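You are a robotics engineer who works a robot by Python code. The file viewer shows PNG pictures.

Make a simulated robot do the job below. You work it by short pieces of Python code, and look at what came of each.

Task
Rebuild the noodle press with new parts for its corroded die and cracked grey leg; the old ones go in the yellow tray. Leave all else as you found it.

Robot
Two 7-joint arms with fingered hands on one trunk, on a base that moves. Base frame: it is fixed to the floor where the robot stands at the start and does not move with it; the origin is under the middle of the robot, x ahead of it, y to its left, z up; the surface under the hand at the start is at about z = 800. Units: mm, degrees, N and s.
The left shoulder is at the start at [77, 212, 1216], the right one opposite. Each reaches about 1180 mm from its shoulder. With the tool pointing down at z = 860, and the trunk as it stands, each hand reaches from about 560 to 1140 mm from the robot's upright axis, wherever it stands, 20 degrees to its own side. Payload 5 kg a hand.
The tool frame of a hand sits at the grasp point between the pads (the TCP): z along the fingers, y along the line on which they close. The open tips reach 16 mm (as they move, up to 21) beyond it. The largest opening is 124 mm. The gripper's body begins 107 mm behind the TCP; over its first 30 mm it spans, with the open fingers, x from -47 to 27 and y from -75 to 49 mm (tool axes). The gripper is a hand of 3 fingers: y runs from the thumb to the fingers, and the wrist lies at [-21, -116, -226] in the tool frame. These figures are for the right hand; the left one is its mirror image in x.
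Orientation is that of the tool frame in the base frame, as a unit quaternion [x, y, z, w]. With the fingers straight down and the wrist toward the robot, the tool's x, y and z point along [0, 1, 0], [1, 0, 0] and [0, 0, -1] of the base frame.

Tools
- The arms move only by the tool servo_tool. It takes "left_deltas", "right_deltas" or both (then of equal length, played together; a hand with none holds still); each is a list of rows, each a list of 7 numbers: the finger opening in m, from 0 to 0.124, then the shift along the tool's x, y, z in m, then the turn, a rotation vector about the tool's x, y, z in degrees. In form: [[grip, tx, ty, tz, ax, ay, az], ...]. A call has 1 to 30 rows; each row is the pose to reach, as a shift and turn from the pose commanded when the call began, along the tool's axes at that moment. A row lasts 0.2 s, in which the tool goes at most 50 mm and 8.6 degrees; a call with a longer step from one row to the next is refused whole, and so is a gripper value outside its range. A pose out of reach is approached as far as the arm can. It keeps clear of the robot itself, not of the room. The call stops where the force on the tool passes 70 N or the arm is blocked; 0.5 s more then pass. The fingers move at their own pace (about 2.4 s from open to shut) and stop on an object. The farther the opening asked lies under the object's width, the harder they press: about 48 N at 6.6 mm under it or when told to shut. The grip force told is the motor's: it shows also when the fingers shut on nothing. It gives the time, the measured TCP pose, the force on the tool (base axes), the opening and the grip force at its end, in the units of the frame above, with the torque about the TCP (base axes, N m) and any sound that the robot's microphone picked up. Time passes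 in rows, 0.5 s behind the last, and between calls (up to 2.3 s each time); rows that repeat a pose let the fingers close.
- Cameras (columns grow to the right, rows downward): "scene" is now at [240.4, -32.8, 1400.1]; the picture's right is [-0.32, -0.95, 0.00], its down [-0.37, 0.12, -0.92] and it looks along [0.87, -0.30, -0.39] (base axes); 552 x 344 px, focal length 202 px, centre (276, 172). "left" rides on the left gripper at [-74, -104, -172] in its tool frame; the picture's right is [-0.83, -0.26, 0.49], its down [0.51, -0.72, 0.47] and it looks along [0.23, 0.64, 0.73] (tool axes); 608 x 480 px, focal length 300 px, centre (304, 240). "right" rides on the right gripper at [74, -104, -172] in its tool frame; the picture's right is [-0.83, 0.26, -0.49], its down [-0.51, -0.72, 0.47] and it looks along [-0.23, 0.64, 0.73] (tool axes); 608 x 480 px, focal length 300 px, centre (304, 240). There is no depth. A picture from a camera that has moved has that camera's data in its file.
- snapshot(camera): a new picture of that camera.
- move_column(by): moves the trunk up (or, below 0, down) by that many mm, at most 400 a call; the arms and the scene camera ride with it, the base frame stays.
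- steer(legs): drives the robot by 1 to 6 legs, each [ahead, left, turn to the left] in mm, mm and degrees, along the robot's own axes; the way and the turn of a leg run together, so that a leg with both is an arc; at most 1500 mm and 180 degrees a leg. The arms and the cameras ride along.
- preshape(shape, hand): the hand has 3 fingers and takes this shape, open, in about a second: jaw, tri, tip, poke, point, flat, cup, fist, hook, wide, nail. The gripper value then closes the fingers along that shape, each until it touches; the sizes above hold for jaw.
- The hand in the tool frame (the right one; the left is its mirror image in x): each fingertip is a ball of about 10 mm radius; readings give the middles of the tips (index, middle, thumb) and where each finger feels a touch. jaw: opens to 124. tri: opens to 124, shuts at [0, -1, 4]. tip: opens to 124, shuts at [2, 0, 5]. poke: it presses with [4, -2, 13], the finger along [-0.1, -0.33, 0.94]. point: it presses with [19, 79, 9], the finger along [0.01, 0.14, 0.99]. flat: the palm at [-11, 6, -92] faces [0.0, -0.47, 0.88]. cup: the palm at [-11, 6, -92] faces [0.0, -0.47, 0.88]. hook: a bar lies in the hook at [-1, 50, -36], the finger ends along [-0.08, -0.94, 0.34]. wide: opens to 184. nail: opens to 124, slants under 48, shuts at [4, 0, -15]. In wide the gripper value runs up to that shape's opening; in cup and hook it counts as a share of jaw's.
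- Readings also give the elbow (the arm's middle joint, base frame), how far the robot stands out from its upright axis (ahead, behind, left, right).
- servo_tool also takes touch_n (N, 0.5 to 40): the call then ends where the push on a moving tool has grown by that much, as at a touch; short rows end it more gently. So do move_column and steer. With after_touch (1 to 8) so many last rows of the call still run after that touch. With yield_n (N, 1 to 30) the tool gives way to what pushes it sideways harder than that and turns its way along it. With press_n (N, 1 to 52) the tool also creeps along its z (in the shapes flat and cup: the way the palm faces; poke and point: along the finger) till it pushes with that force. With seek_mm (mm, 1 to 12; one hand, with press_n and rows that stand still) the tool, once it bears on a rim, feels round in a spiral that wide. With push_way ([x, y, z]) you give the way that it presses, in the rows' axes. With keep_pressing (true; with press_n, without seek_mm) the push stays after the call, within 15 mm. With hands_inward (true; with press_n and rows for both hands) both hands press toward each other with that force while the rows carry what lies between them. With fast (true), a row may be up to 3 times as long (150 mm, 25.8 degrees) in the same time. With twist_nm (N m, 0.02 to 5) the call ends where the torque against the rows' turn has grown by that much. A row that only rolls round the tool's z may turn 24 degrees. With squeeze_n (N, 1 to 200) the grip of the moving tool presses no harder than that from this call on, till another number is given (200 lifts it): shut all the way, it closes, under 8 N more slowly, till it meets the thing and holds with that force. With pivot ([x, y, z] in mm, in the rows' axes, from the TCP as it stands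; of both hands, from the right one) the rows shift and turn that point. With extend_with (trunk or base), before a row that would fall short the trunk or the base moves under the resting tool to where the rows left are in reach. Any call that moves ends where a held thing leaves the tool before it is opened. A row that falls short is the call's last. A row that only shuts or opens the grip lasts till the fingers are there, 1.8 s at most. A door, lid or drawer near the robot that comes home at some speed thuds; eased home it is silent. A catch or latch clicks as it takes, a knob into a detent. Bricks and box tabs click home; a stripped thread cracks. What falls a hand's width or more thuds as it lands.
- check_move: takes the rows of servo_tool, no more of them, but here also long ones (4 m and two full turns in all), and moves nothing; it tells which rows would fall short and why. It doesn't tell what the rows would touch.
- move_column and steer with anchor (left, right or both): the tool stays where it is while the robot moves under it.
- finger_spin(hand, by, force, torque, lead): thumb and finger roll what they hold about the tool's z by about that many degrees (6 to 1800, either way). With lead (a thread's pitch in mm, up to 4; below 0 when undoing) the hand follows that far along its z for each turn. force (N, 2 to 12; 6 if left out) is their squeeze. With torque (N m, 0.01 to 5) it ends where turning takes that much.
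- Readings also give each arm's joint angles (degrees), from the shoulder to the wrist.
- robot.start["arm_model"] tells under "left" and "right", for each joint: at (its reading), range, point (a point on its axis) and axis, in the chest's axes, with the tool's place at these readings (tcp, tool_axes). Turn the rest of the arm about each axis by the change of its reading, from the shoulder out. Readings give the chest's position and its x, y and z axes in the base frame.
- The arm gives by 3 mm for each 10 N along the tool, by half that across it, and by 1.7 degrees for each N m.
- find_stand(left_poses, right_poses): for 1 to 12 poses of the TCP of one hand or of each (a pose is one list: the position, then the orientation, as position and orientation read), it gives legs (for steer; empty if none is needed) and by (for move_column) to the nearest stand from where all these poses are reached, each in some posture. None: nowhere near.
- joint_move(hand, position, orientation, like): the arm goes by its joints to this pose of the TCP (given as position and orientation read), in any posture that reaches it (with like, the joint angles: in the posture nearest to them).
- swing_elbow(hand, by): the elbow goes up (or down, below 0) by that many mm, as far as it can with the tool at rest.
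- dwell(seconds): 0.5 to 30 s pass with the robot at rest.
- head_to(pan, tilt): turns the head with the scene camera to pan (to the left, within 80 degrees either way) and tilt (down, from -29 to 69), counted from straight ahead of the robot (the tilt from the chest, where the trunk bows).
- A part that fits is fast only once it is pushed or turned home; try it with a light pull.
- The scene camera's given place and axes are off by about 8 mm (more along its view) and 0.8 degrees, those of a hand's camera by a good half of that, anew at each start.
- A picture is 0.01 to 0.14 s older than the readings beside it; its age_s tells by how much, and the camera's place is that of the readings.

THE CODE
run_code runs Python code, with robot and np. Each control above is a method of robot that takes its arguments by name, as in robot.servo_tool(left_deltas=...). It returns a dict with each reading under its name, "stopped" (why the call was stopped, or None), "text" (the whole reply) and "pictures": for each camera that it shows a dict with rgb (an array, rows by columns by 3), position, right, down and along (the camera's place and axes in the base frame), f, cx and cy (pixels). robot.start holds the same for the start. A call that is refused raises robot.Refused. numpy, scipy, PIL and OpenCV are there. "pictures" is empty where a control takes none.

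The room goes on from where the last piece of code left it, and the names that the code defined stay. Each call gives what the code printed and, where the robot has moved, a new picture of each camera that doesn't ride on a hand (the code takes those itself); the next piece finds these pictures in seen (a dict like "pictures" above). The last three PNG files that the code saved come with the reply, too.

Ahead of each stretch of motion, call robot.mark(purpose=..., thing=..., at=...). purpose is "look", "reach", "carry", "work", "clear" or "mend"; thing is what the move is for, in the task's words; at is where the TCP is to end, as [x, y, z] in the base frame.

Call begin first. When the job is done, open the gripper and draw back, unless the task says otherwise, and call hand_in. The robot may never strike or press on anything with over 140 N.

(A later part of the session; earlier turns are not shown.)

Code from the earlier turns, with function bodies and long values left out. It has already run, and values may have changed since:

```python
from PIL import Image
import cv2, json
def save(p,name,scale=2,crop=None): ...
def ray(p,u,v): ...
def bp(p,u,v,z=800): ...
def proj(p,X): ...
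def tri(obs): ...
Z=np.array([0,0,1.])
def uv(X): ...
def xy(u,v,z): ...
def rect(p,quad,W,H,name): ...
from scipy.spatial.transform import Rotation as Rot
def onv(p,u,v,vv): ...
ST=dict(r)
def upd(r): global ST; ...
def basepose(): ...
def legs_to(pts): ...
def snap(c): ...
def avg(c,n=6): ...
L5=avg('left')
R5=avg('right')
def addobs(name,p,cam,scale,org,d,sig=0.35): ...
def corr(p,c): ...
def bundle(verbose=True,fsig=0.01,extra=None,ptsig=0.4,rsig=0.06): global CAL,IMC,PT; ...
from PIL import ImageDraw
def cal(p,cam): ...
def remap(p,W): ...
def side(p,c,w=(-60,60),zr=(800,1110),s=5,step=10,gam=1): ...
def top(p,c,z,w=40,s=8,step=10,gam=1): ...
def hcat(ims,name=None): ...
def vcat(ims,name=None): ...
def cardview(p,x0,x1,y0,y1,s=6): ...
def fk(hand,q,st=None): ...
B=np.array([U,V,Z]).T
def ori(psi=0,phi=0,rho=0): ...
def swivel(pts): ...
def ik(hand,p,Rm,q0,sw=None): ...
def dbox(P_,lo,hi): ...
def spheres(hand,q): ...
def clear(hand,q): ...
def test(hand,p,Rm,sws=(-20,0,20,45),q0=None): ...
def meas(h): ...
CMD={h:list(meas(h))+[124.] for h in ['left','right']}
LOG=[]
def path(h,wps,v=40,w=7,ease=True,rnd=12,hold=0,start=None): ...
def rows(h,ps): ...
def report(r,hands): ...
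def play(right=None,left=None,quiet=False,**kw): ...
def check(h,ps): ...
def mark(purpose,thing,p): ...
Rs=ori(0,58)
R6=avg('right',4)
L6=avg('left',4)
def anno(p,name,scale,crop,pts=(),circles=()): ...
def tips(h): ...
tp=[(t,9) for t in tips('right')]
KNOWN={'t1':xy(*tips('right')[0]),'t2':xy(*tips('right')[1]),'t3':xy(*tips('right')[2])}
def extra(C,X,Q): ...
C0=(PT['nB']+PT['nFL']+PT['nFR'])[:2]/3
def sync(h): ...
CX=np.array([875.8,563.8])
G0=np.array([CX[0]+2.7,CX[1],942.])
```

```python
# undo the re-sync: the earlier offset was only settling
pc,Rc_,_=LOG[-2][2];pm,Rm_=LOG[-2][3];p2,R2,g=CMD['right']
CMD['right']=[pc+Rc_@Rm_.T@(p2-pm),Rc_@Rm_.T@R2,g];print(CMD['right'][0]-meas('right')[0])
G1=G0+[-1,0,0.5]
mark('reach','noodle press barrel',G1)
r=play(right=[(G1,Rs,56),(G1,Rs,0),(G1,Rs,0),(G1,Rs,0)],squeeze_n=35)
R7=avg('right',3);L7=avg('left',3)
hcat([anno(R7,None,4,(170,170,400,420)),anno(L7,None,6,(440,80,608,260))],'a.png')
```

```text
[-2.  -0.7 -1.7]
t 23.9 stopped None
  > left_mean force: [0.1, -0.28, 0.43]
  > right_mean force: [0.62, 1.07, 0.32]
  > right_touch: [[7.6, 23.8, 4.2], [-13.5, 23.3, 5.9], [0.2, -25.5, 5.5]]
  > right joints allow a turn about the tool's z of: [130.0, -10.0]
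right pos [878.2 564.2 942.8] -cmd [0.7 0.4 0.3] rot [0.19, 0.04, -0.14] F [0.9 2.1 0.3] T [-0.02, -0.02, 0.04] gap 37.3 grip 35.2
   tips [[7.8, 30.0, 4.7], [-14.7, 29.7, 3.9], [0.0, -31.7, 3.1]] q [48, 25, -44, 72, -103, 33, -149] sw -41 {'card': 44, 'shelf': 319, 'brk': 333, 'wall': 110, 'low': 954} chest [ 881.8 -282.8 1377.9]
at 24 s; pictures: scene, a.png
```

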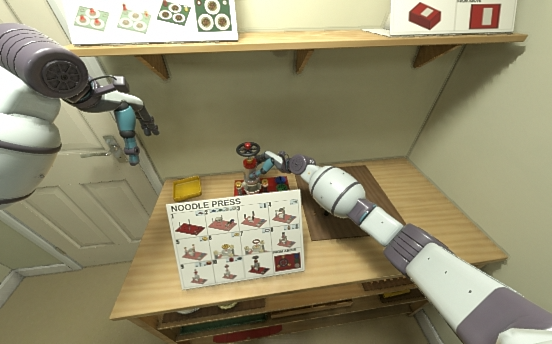

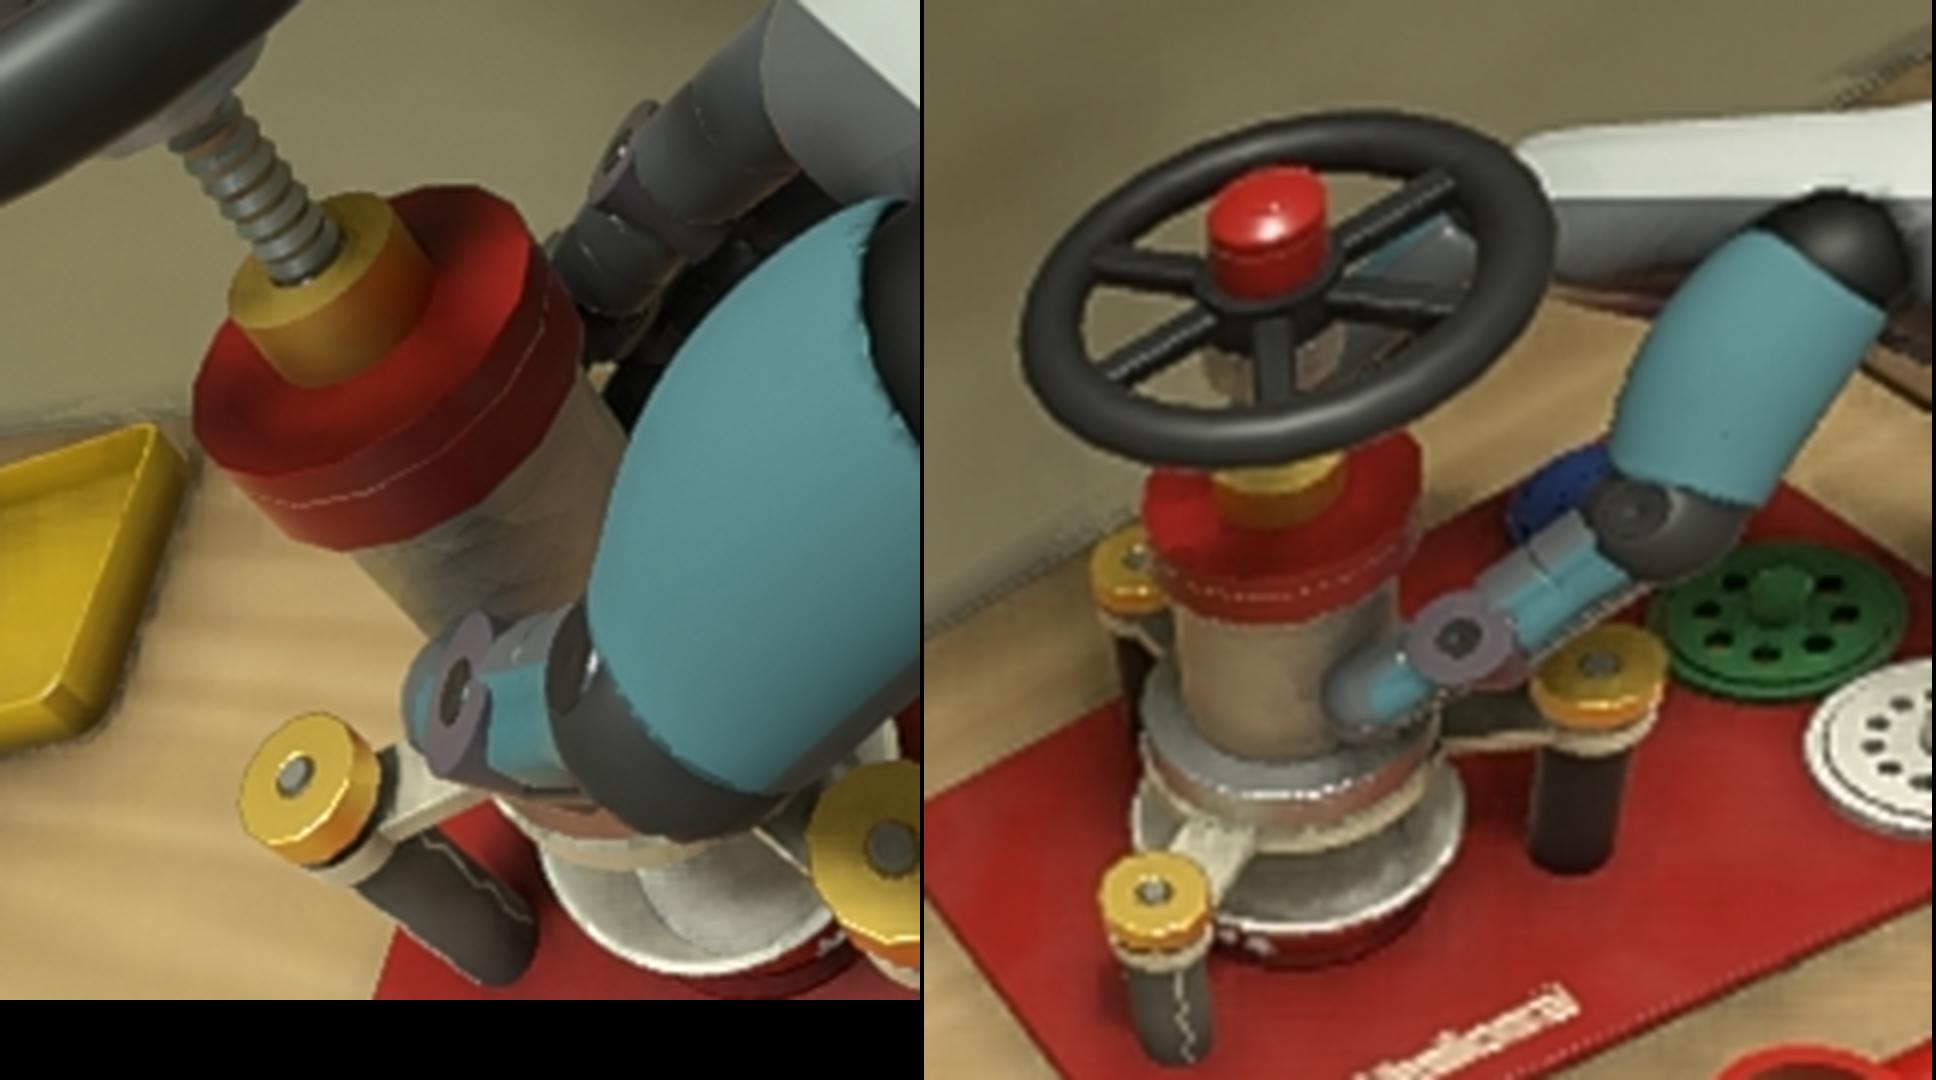

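```python
mark('work','noodle press barrel',G1+[0,0,8])
r=play(right=[(G1+[0,0,d],Rs,0) for d in (1.5,3.5,6,8,8,8)],touch_n=16)
R8=avg('right',3);L8=avg('left',3)
vcat([hcat([anno(R7,None,3,(100,100,400,420)),anno(L7,None,5,(430,80,608,270))]),hcat([anno(R8,None,3,(100,100,400,420)),anno(L8,None,5,(430,80,608,270))])],'a.png')
```

```text
t 25.6 stopped stopped in row 6 (right hand): the force on the tool changed by as much as was asked; the commanded pose now lies on the row's line, as far along as the tool got
  > left_mean force: [-0.39, 0.49, -0.39]
  > right_mean force: [1.59, -0.93, -17.71]
  > right_touch: [[5.6, 23.5, 4.2], [-13.5, 23.6, 5.6], [-1.5, -25.7, 5.2]]
  > right joints allow a turn about the tool's z of: [130.0, -10.0]
  > stopped in row 6 (right hand): the force on the tool changed by as much as was asked; the commanded pose now lies on the row's line, as far along as the tool got
right pos [878.8 564.  945.8] -cmd [ 1.3  0.2 -4.7] rot [-0.32, -0.23, -0.23] F [  1.4  -0.4 -10.3] T [-0.13, -0.07, 0.02] gap 35.6 grip 34.8
   tips [[6.1, 29.3, 4.9], [-14.8, 29.5, 4.1], [-2.1, -32.6, 2.9]] q [49, 25, -44, 73, -104, 33, -147] sw -41 {'card': 43, 'shelf': 314, 'brk': 328, 'wall': 109, 'low': 958} chest [ 880.7 -282.1 1379.7]
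at 26 s; pictures: scene, a.png
```

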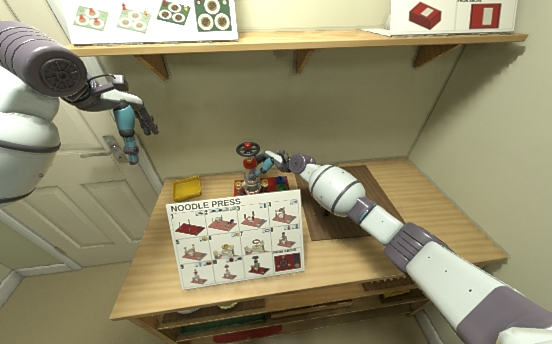

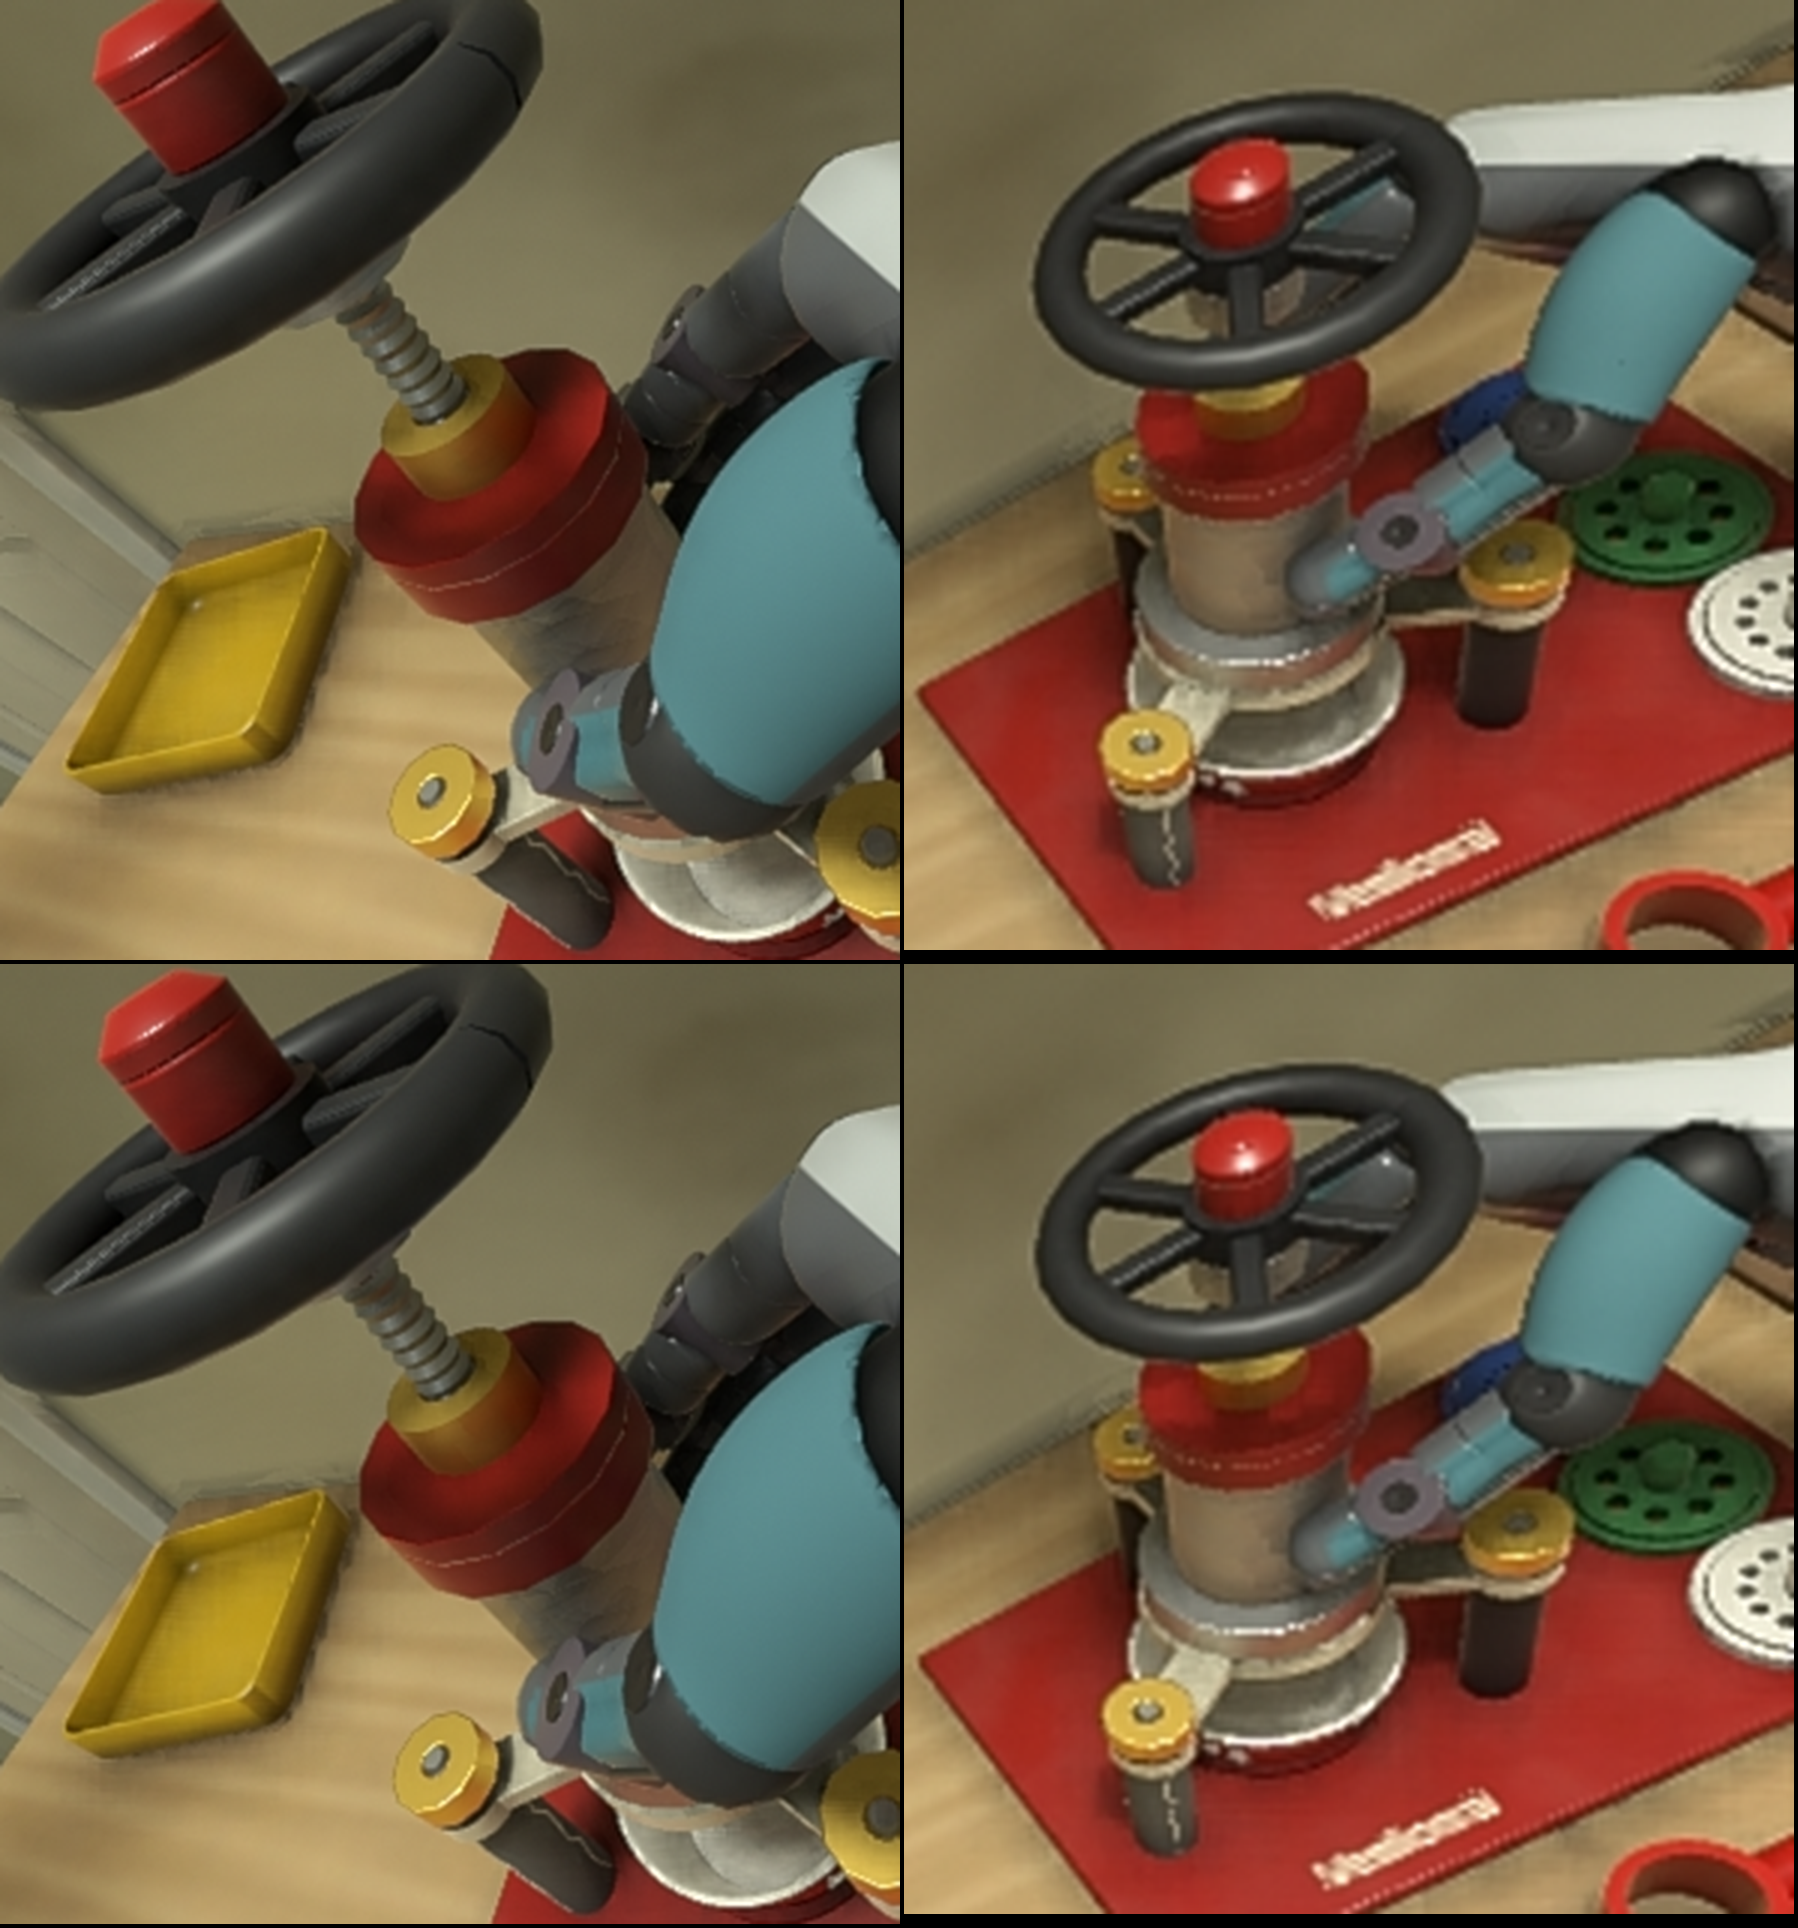

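```python
def shift(pa,pb,X,w=8):
    """image shift (px) of the patch round X between two views, beyond what the camera's move explains"""
    a=proj(pa,xy(*X));b=proj(pb,xy(*X));s=4
    def patch(p,c,w):
        g=np.arange(-w,w,1/s);return cv2.remap(p['rgb'].astype(np.float32),(c[0]-.5+g[None,:]+0*g[:,None]).astype(np.float32),(c[1]-.5+g[:,None]+0*g[None,:]).astype(np.float32),cv2.INTER_CUBIC)
    m=cv2.matchTemplate(patch(pb,b,w+6),patch(pa,a,w),cv2.TM_CCOEFF_NORMED);_,mx,_,l=cv2.minMaxLoc(m)
    return (np.array(l)/s-6).tolist(),round(mx,2),'up1mm',np.round(proj(pb,xy(*X)+Z)-b,2).tolist()
for k,X in [('knob',PT['knob']),('lid',(866,540,985)),('collar',(860,533,900)),('nFL',PT['nFL']),('nFR',PT['nFR']),('b1',PT['b1']),('b2',PT['b2']),('green',PT['green']),('tray',(620,600,820)),('cTL',PT['cTL'])]:
    print(k,shift(cal(L7,'left'),cal(L8,'left'),X))
print(r['text'])
```

```text
knob ([-1.25, 0.5], 0.97, 'up1mm', [-0.02, -0.61])
lid ([-0.5, 0.0], 0.98, 'up1mm', [-0.01, -0.42])
collar ([-1.25, 0.0], 0.94, 'up1mm', [-0.01, -0.32])
nFL ([-1.0, 0.0], 0.95, 'up1mm', [-0.04, -0.3])
nFR ([-2.0, 0.0], 0.96, 'up1mm', [0.07, -0.37])
b1 ([-0.75, -0.25], 0.99, 'up1mm', [-0.08, -0.24])
b2 ([-1.0, -0.25], 0.98, 'up1mm', [-0.03, -0.2])
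green ([-1.25, 0.0], 0.92, 'up1mm', [0.1, -0.35])
tray ([-0.5, -0.25], 0.97, 'up1mm', [-0.15, -0.18])
cTL ([-1.0, -0.75], 0.99, 'up1mm', [-0.22, -0.06])
time_s: 25.6
left_position: [700.8, -54.3, 1243.3]
left_orientation: [0.307, 0.952, 0.0, 0.001]
left_wrist_force: [-0.1, 0.4, -0.8]
left_mean force: [-0.39, 0.49, -0.39]
left_wrist_torque: [0.0, 0.01, 0.0]
left_finger_gap: 123.8
left_grasp_force: 0.2
left_shape: jaw
left_fingertips: [[-9.2, 70.9, 3.9], [16.2, 70.3, 5.4], [0.1, -71.9, 2.2]]
left_joint angles: [58.1, 47.2, -25.3, 119.2, 50.1, -103.9, 39.0]
left_elbow: [273.2, -178.8, 1189.1]
right_position: [1042.7, -56.6, 945.8]
right_orientation: [0.272, 0.832, 0.147, -0.46]
right_wrist_force: [0.9, -1.1, -10.3]
right_mean force: [1.59, -0.93, -17.71]
right_wrist_torque: [-0.14, 0.02, 0.02]
right_finger_gap: 35.6
right_grasp_force: 34.8
right_shape: jaw
right_fingertips: [[6.1, 29.3, 4.9], [-14.8, 29.5, 4.1], [-2.1, -32.6, 2.9]]
right_touch: [[5.6, 23.5, 4.2], [-13.5, 23.6, 5.6], [-1.5, -25.7, 5.2]]
right_joint angles: [48.7, 25.0, -44.4, 72.8, -103.7, 33.2, -147.4]
right_elbow: [1059.1, -707.5, 1057.5]
right joints allow a turn about the tool's z of: [130.0, -10.0]
trunk travel left (down, up): [-560.0, 4.0]
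robot x, y, heading: [556.8, -730.4, 54.3]
stands out: [912.0, 260.0, 649.0, 488.0]
chest position: [549.3, -744.0, 1379.7]
chest axes: [[0.5783, 0.8051, -0.1317], [-0.8122, 0.5834, 0.0002], [0.077, 0.1069, 0.9913]]
head pan, tilt: [-8.1, 40.0]
stopped in row 6 (right hand): the force on the tool changed by as much as was asked; the commanded pose now lies on the row's line, as far along as the tool got
at 26 s; pictures: none, as the robot has not moved
```

```python
CMD['right'][0]=G1+[0,0,4.]
mark('work','noodle press barrel',G1+[0,0,15])
r=play(right=[(G1+[0,0,d],Rs,0) for d in (6,8,10,12,13.5,15,15,15)],touch_n=22)
R9=avg('right',3);L9=avg('left',3)
hcat([anno(R9,None,3,(100,100,400,420)),anno(L9,None,5,(430,80,608,270))],'a.png')
for k,X in [('knob',PT['knob']),('lid',(866,540,985)),('collar',(860,533,900)),('nFL',PT['nFL']),('nFR',PT['nFR']),('b1',PT['b1']),('b2',PT['b2']),('green',PT['green']),('tray',(620,600,820)),('cTL',PT['cTL'])]:
    print(k,shift(cal(L7,'left'),cal(L9,'left'),X))
```

```text
t 27.3 stopped None
  > left_mean force: [-0.06, -0.01, 0.02]
  > right_mean force: [0.07, -1.7, -27.54]
  > right_touch: [[6.0, 22.9, 4.1], [-14.8, 22.9, 4.8], [-5.5, -26.2, 4.3]]
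  > right joints allow a turn about the tool's z of: [130.0, -10.0]
right pos [875.9 565.1 951.3] -cmd [-1.6  1.3 -6.2] rot [-0.37, -0.62, -0.54] F [  1.3  -0.9 -26.6] T [-0.2, -0.1, -0.04] gap 34.1 grip 35.0
   tips [[6.1, 29.3, 4.9], [-16.1, 29.4, 5.1], [-7.2, -32.6, 2.4]] q [49, 25, -45, 74, -105, 34, -145] sw -41 {'card': 42, 'shelf': 307, 'brk': 324, 'wall': 108, 'low': 965} chest [ 881.6 -280.3 1378.1]
knob ([0.0, 0.0], 0.99, 'up1mm', [-0.02, -0.61])
lid ([-1.0, 0.0], 0.96, 'up1mm', [-0.01, -0.42])
collar ([1.5, -0.5], 0.79, 'up1mm', [-0.01, -0.32])
nFL ([0.0, -0.5], 0.93, 'up1mm', [-0.04, -0.3])
nFR ([-2.0, -0.75], 0.87, 'up1mm', [0.07, -0.37])
b1 ([0.25, -0.25], 0.99, 'up1mm', [-0.08, -0.24])
b2 ([0.0, -0.5], 0.94, 'up1mm', [-0.03, -0.2])
green ([0.25, -0.5], 0.89, 'up1mm', [0.1, -0.35])
tray ([0.25, -0.5], 0.96, 'up1mm', [-0.15, -0.18])
cTL ([-0.25, -1.0], 0.99, 'up1mm', [-0.22, -0.05])
at 27 s; pictures: scene, a.png
```

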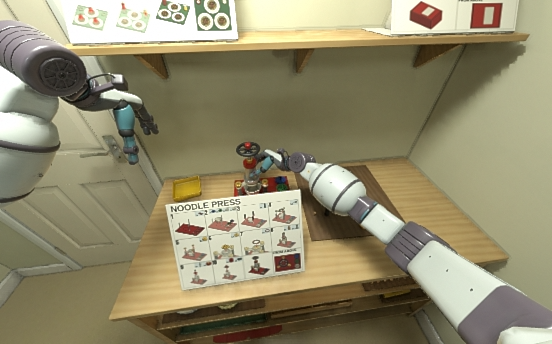

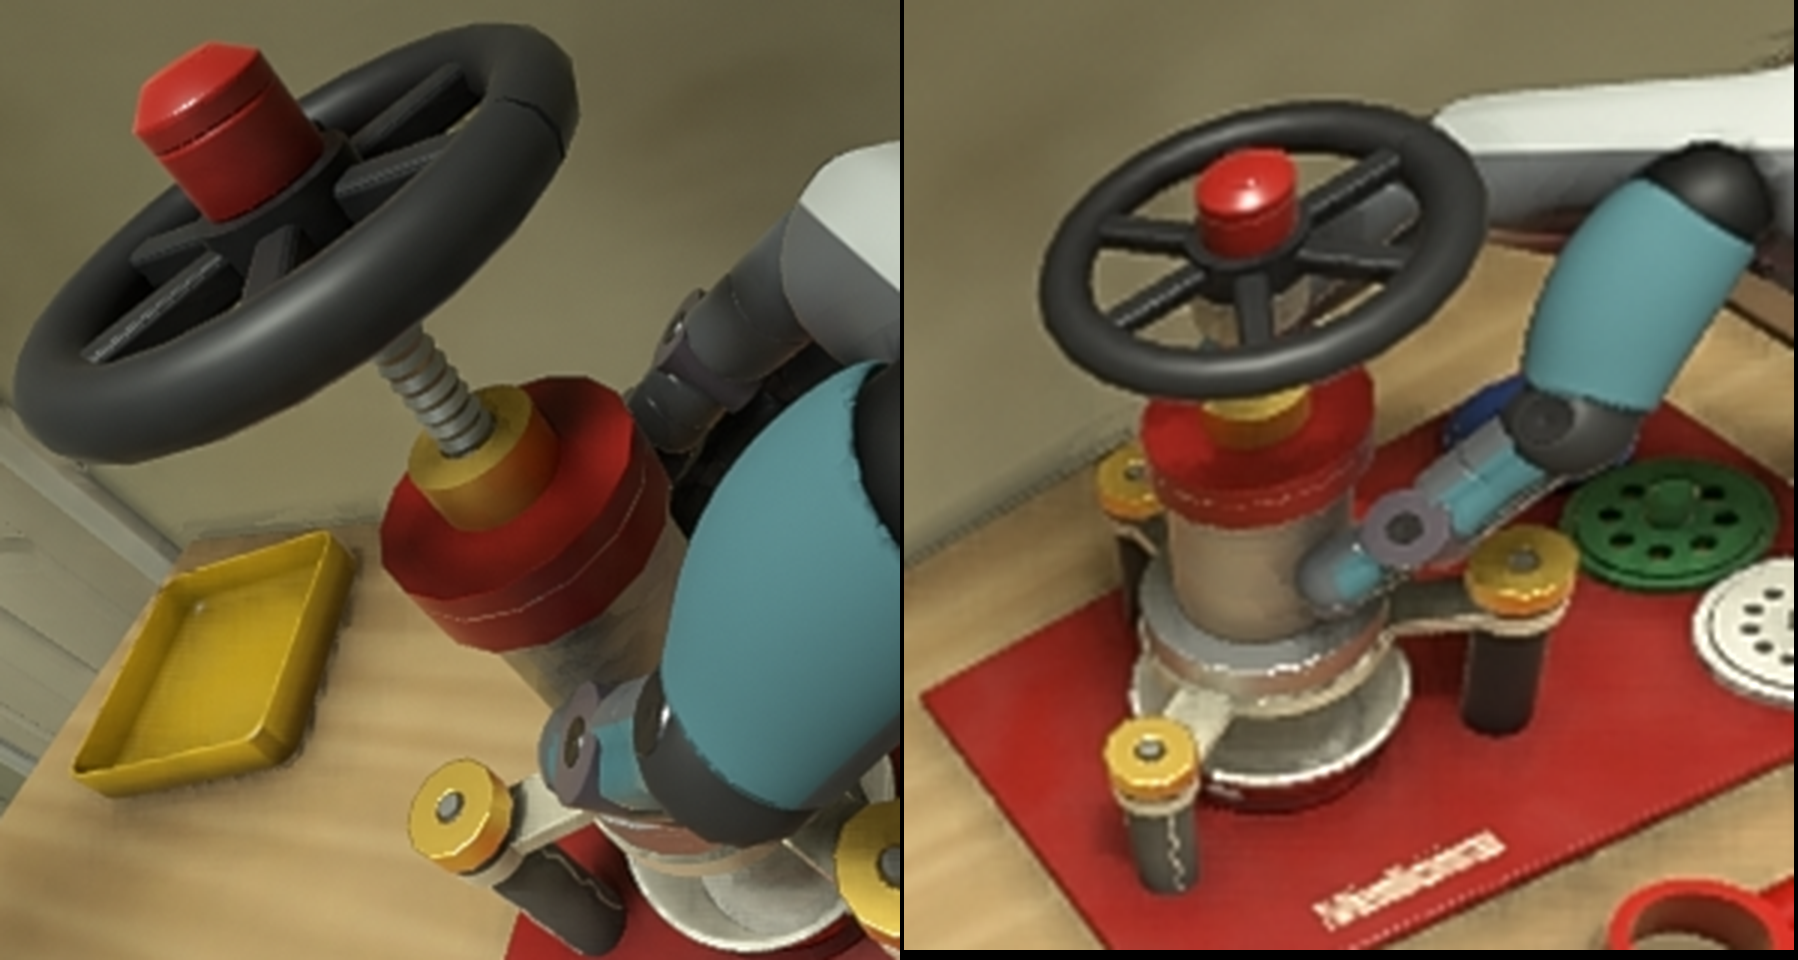

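```python
G2=G1+[0,0,5.]
def about(p,Rm,c,a):
    Q=Rot.from_euler('z',a,degrees=True).as_matrix();c=np.array([c[0],c[1],0]);return c+Q@(p-c),Q@Rm
mark('work','noodle press barrel',G2)
r=play(right=[(G1+[0,0,10],Rs,0),(G2,Rs,0),(G2,Rs,0)])
ps=[about(G2,Rs,CX,a)+(0,) for a in (1.5,3,4.5,6,7.5,9,10.5,12,12)]
check('right',ps)
r=play(right=ps,twist_nm=0.55)
R10=avg('right',3);L10=avg('left',3)
hcat([anno(R10,None,3,(100,100,400,420)),anno(L10,None,5,(430,80,608,270))],'a.png')
hcat([top(cal(L7,'left'),CX,1063,60,6),top(cal(L10,'left'),CX,1063,60,6)],'b.png')
```

```text
t 28.3 stopped None
  > right_touch: [[7.3, 22.8, 4.5], [-14.7, 21.7, 6.1], [-4.3, -25.8, 4.8]]
  > right joints allow a turn about the tool's z of: [130.0, -10.0]
right pos [878.3 564.7 949.9] -cmd [0.8 0.9 2.4] rot [-0.02, -0.02, -0.27] F [1.9 2.3 2.9] T [0.1, -0.09, 0.03] gap 34.6 grip 35.0
   tips [[8.6, 29.0, 5.3], [-15.0, 28.4, 4.6], [-3.6, -33.5, 3.6]] q [49, 25, -44, 73, -103, 33, -148] sw -41 {'card': 43, 'shelf': 311, 'brk': 326, 'wall': 108, 'low': 963} chest [ 881.9 -284.1 1379.1]
every row is in reach
right fingertips at the last pose, as now bent (base frame): [[1046.0, -26.0, 952.0], [1058.0, -32.0, 933.0], [1028.0, -86.0, 943.0]]
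t 30.2 stopped None
  > right_touch: [[7.0, 23.5, 4.7], [-14.6, 22.5, 5.5], [-3.6, -25.3, 5.3]]
  > right joints allow a turn about the tool's z of: [120.0, 0.0]
right pos [876.7 564.9 949.8] -cmd [-0.7  0.7  2.3] rot [0.12, 0.23, -0.61] F [0.9 1.5 4.2] T [0.12, -0.08, -0.04] gap 34.7 grip 34.5
   tips [[8.6, 29.0, 5.3], [-15.0, 28.4, 4.6], [-4.2, -32.6, 2.6]] q [52, 22, -41, 63, -86, 44, -171] sw -44 {'card': 57, 'shelf': 309, 'brk': 292, 'wall': 90, 'low': 962} chest [ 881.  -283.2 1379.4]
at 30 s; pictures: scene, a.png, b.png
```

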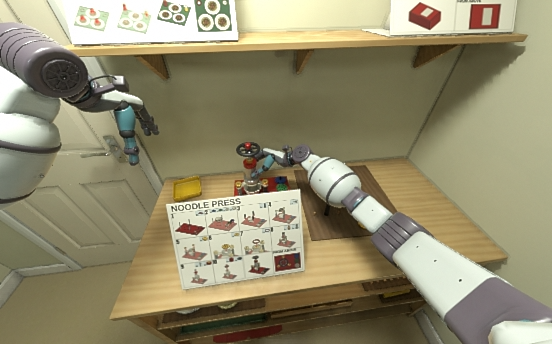

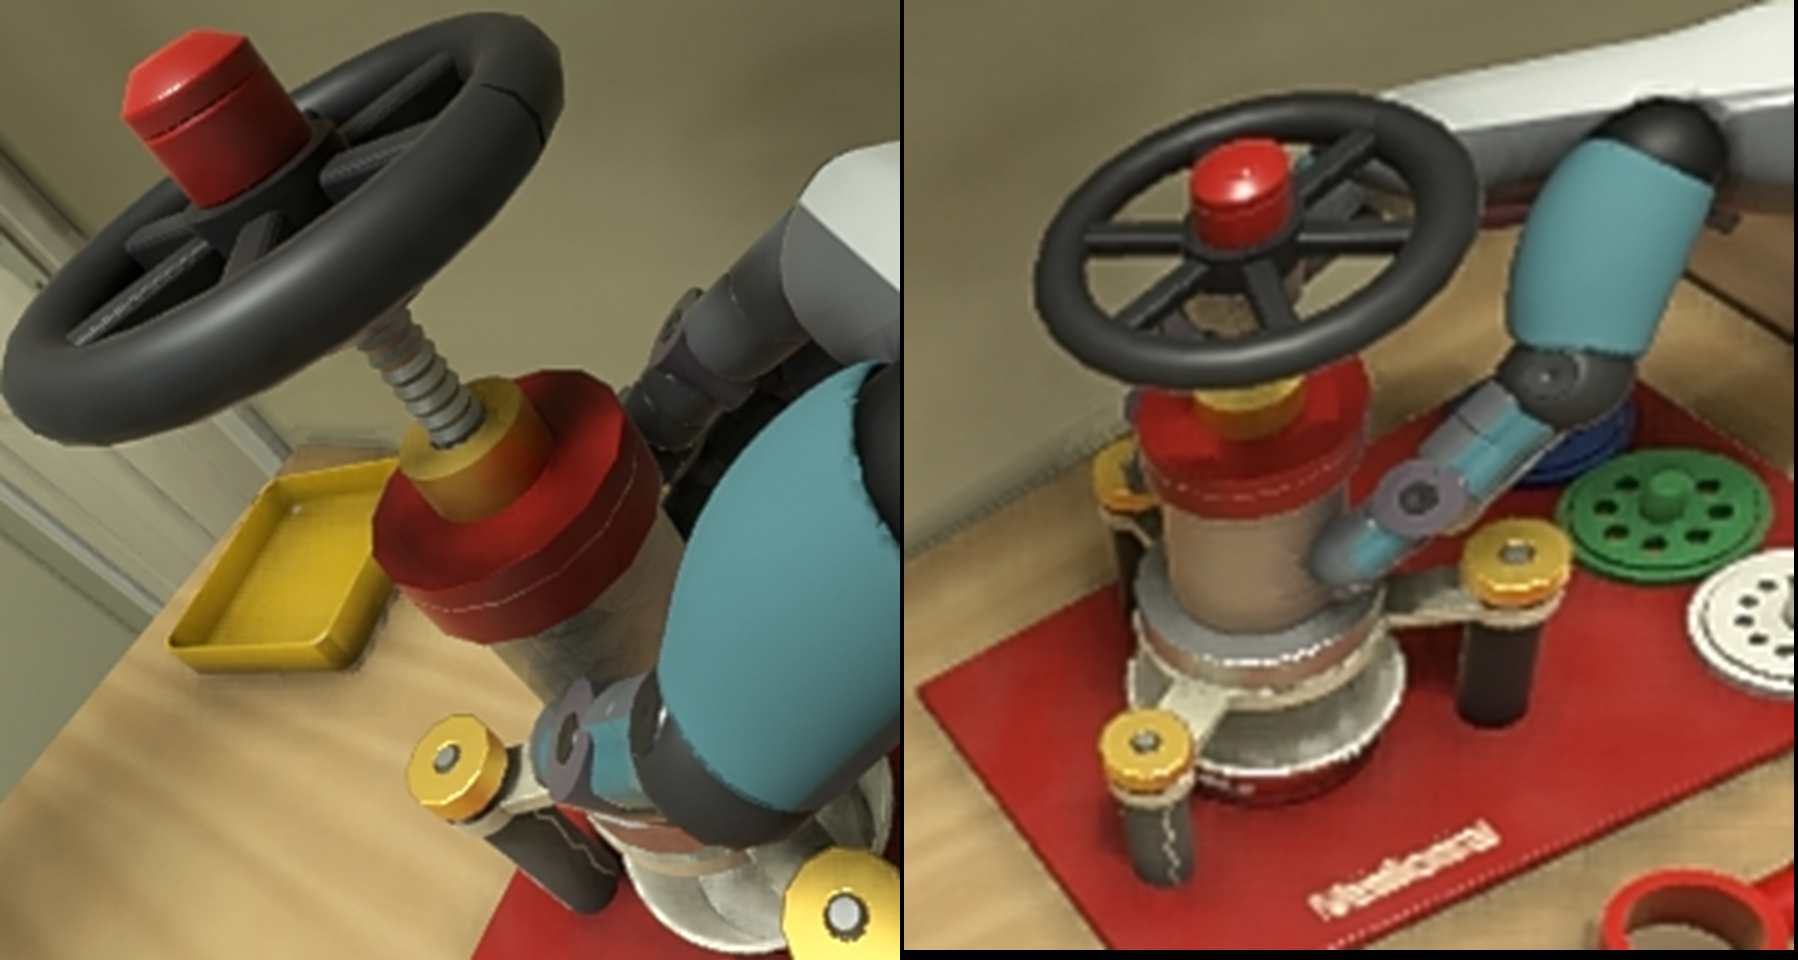

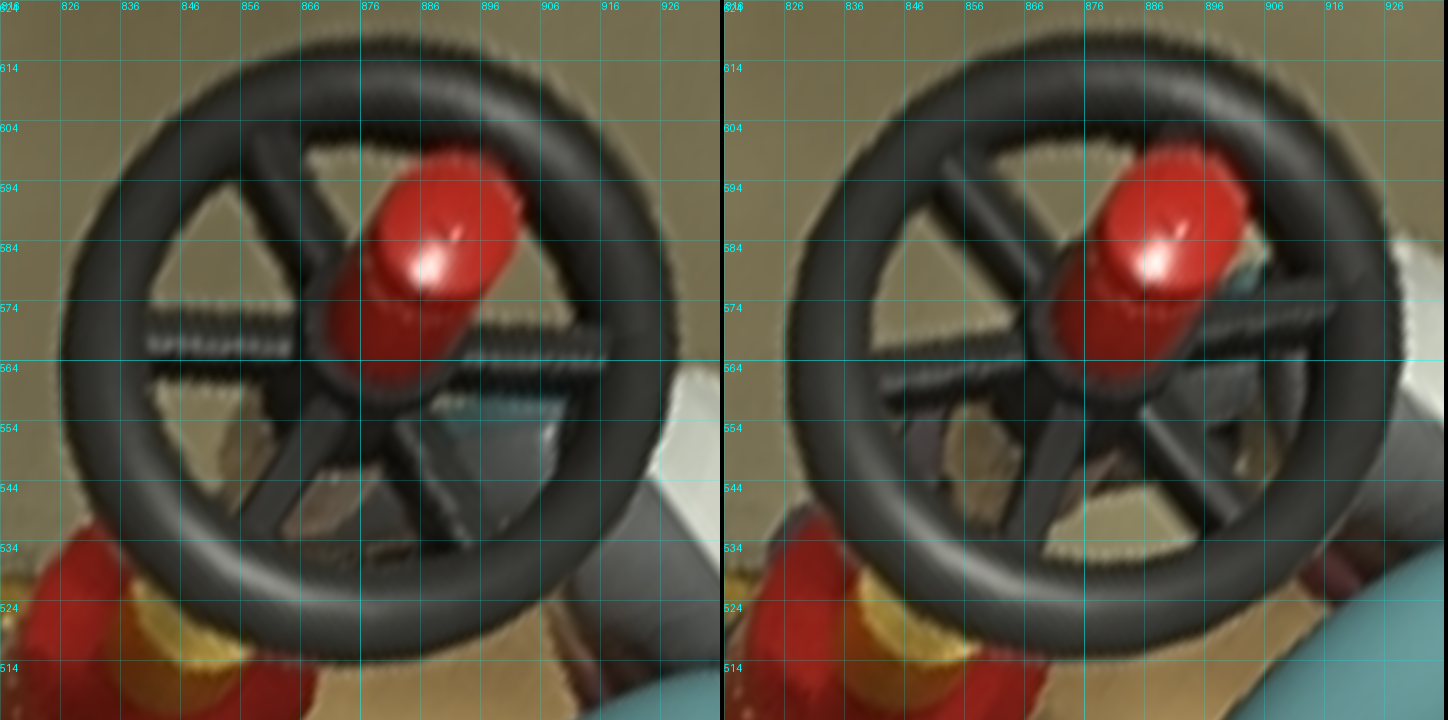

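```python
q=ST['left_joint angles']
for psi in (0,-30,-60,-80,-100,-120):
    print(psi);test('left',(CX[0],CX[1],1067),ori(psi),sws=(-40,-10),q0=q);q=ik('left',(CX[0],CX[1],1067),ori(psi),q,-30)[0]
q=ST['left_joint angles']
for psi in (20,40,60,80):
    print(psi);test('left',(CX[0],CX[1],1067),ori(psi),sws=(-40,-10),q0=q);q=ik('left',(CX[0],CX[1],1067),ori(psi),q,-30)[0]
check('left',[(np.array([CX[0],CX[1],1120.]),ori(-90),124),(np.array([CX[0],CX[1],1067.]),ori(-90),124)]+[(np.array([CX[0],CX[1],1067.]),ori(a),124) for a in (-60,-30,0,30,60)])
```

```text
0
  sw -40 err 0.0 [ 67.  17. -51.  82.  27. -85.  45.] {'card': 66, 'shelf': 85, 'brk': 238, 'wall': 110, 'low': 1088} elbow [ 559.  148. 1156.]
  sw -10 err 0.0 [ 85.  24. -81.  82.  46. -73.  61.] {'card': 143, 'shelf': 82, 'brk': 200, 'wall': 110, 'low': 1131} elbow [ 504.  177. 1284.]
-30
  sw -40 err 0.0 [ 67.  19. -49.  79.  46. -74.  12.] {'card': 69, 'shelf': 88, 'brk': 189, 'wall': 110, 'low': 1093} elbow [ 535.  144. 1163.]
  sw -10 err 0.0 [ 85.  27. -80.  79.  64. -57.  25.] {'card': 146, 'shelf': 84, 'brk': 172, 'wall': 110, 'low': 1131} elbow [ 480.  168. 1286.]
-60
  sw -40 err 0.0 [ 70.  19. -49.  69.  68. -73. -25.] {'card': 83, 'shelf': 84, 'brk': 150, 'wall': 113, 'low': 1113} elbow [ 542.  157. 1185.]
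  sw -10 err 0.0 [ 86.  26. -80.  69.  91. -56. -21.] {'card': 153, 'shelf': 85, 'brk': 140, 'wall': 113, 'low': 1131} elbow [ 493.  174. 1292.]
-80
  sw -40 err 0.0 [ 74.  15. -49.  59.  80. -79. -49.] {'card': 96, 'shelf': 79, 'brk': 134, 'wall': 94, 'low': 1131} elbow [ 567.  174. 1209.]
  sw -10 err 0.0 [ 87.  22. -80.  59. 106. -64. -50.] {'card': 161, 'shelf': 78, 'brk': 122, 'wall': 94, 'low': 1131} elbow [ 526.  187. 1299.]
-100
  sw -40 err 0.0 [ 78.  10. -50.  45.  86. -89. -73.] {'card': 112, 'shelf': 76, 'brk': 128, 'wall': 57, 'low': 1131} elbow [ 610.  193. 1242.]
  sw -10 err 0.0 [ 88.  15. -80.  45. 114. -78. -75.] {'card': 173, 'shelf': 67, 'brk': 115, 'wall': 57, 'low': 1131} elbow [ 580.  203. 1308.]
-120
  sw -40 err 0.0 [  85.    1.  -51.   24.   86. -100.  -99.] {'card': 154, 'shelf': 74, 'brk': 138, 'wall': 25, 'low': 1131} elbow [ 685.  209. 1295.]
  sw -10 err 0.0 [  90.    4.  -81.   24.  115.  -94. -100.] {'card': 188, 'shelf': 60, 'brk': 128, 'wall': 26, 'low': 1131} elbow [ 673.  213. 1323.]
20
  sw -40 err 0.0 [ 68.  13. -53.  80.  19. -95.  63.] {'card': 68, 'shelf': 83, 'brk': 214, 'wall': 113, 'low': 1092} elbow [ 588.  157. 1161.]
  sw -10 err 0.0 [ 85.  20. -82.  80.  42. -85.  80.] {'card': 145, 'shelf': 81, 'brk': 212, 'wall': 113, 'low': 1131} elbow [ 536.  188. 1286.]
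40
  sw -40 err 0.0 [  70.    9.  -54.   74.   15. -105.   79.] {'card': 70, 'shelf': 79, 'brk': 187, 'wall': 117, 'low': 1103} elbow [ 624.  168. 1173.]
  sw -10 err 0.0 [ 86.  15. -82.  74.  41. -96.  96.] {'card': 149, 'shelf': 77, 'brk': 183, 'wall': 117, 'low': 1131} elbow [ 577.  199. 1289.]
60
  sw -40 err 0.0 [  72.    4.  -55.   66.   14. -114.   95.] {'card': 77, 'shelf': 76, 'brk': 158, 'wall': 122, 'low': 1120} elbow [ 663.  179. 1192.]
  sw -10 err 0.0 [  87.   10.  -83.   66.   44. -105.  110.] {'card': 154, 'shelf': 76, 'brk': 154, 'wall': 122, 'low': 1131} elbow [ 623.  207. 1294.]
80
  sw -40 err 0.2 [  84.    3.  -75.   54.   40. -115.  121.] {'card': 146, 'shelf': 78, 'brk': 127, 'wall': 82, 'low': 1131} elbow [ 677.  206. 1278.]
  sw -10 err 0.0 [  88.    4.  -83.   54.   48. -112.  124.] {'card': 162, 'shelf': 78, 'brk': 126, 'wall': 82, 'low': 1131} elbow [ 672.  210. 1302.]
every row is in reach
left fingertips at the last pose, as now bent (base frame): [[1019.0, 14.0, 1064.0], [996.0, 4.0, 1063.0], [1069.0, -120.0, 1065.0]]
at 30 s; pictures: scene
```

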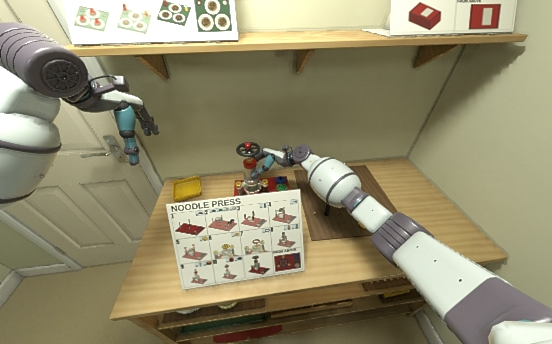

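```python
def simulate(h,ps,sw=None):
    q=ST[h+'_joint angles'];sw=swivel(fk(h,q)[0]) if sw is None else sw;worst={};em=0
    for p,Rm,g in ps:
        q,e=ik(h,p,Rm,q,sw);em=max(em,e)
        for k,v in clear(h,q).items(): worst[k]=min(worst.get(k,1e9),v)
    print(h,'n',len(ps),'worst',worst,'ikerr %.1f'%em,'qend',q.round(0))
def wheelpose(psi,z,c=None,off=(2,0)):
    c=CX if c is None else c;Rm=ori(psi);return np.array([c[0],c[1],z])-Rm@np.array([off[0],off[1],0]),Rm
pw,Rw=wheelpose(-85,1067)
ps=path('left',[((760,490,1140),ori(-50),124),(pw+[0,0,48],Rw,124),(pw,Rw,124,20)],rnd=8)
simulate('left',ps)
mark('reach','noodle press wheel',pw)
pr,Rr,_=CMD['right']
r=play(left=ps,right=[(pr,Rr,70)])
L11=avg('left',3);R11=avg('right',3)
hcat([anno(L11,None,2,(0,0,608,480)),anno(R11,None,2,(50,0,400,480))],'a.png')
```

```text
left n 17 worst {'card': 98, 'shelf': 24, 'brk': 76, 'wall': 86, 'low': 1106} ikerr 0.0 qend [ 74.  14. -49.  56.  82. -82. -55.]
t 34.3 stopped None
  > left joints allow a turn about the tool's z of: [40.0, -200.0]
  > right joints allow a turn about the tool's z of: [80.0, 0.0]
right pos [877.1 564.9 949.9] -cmd [-0.4  0.7  2.4] rot [0.12, 0.23, -0.61] F [-0.5 -0.3  0.2] T [-0.02, -0.02, 0.03] gap 70.8 grip 0.0
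   tips [[9.1, 45.0, 5.6], [-15.8, 45.1, 4.7], [0.0, -45.3, 3.6]] q [52, 22, -41, 63, -86, 44, -171] sw -44 {'card': 57, 'shelf': 309, 'brk': 292, 'wall': 90, 'low': 962} chest [ 881.3 -283.1 1379.4]
left pos [ 876.3  562.6 1065.9] -cmd [ 0.3  0.8 -1.1] rot [0.05, 0.1, 0.03] F [ 0.3 -0.  -1. ] T [-0.02, -0.03, 0.02] gap 123.8 grip 0.1
   tips [[-9.2, 70.9, 3.9], [16.2, 70.3, 5.4], [0.1, -71.9, 2.2]] q [72, 12, -42, 56, 75, -85, -56] sw -48 {'card': 82, 'shelf': 78, 'brk': 132, 'wall': 87, 'low': 1121} chest [ 881.3 -283.1 1379.4]
at 34 s; pictures: scene, a.png
```

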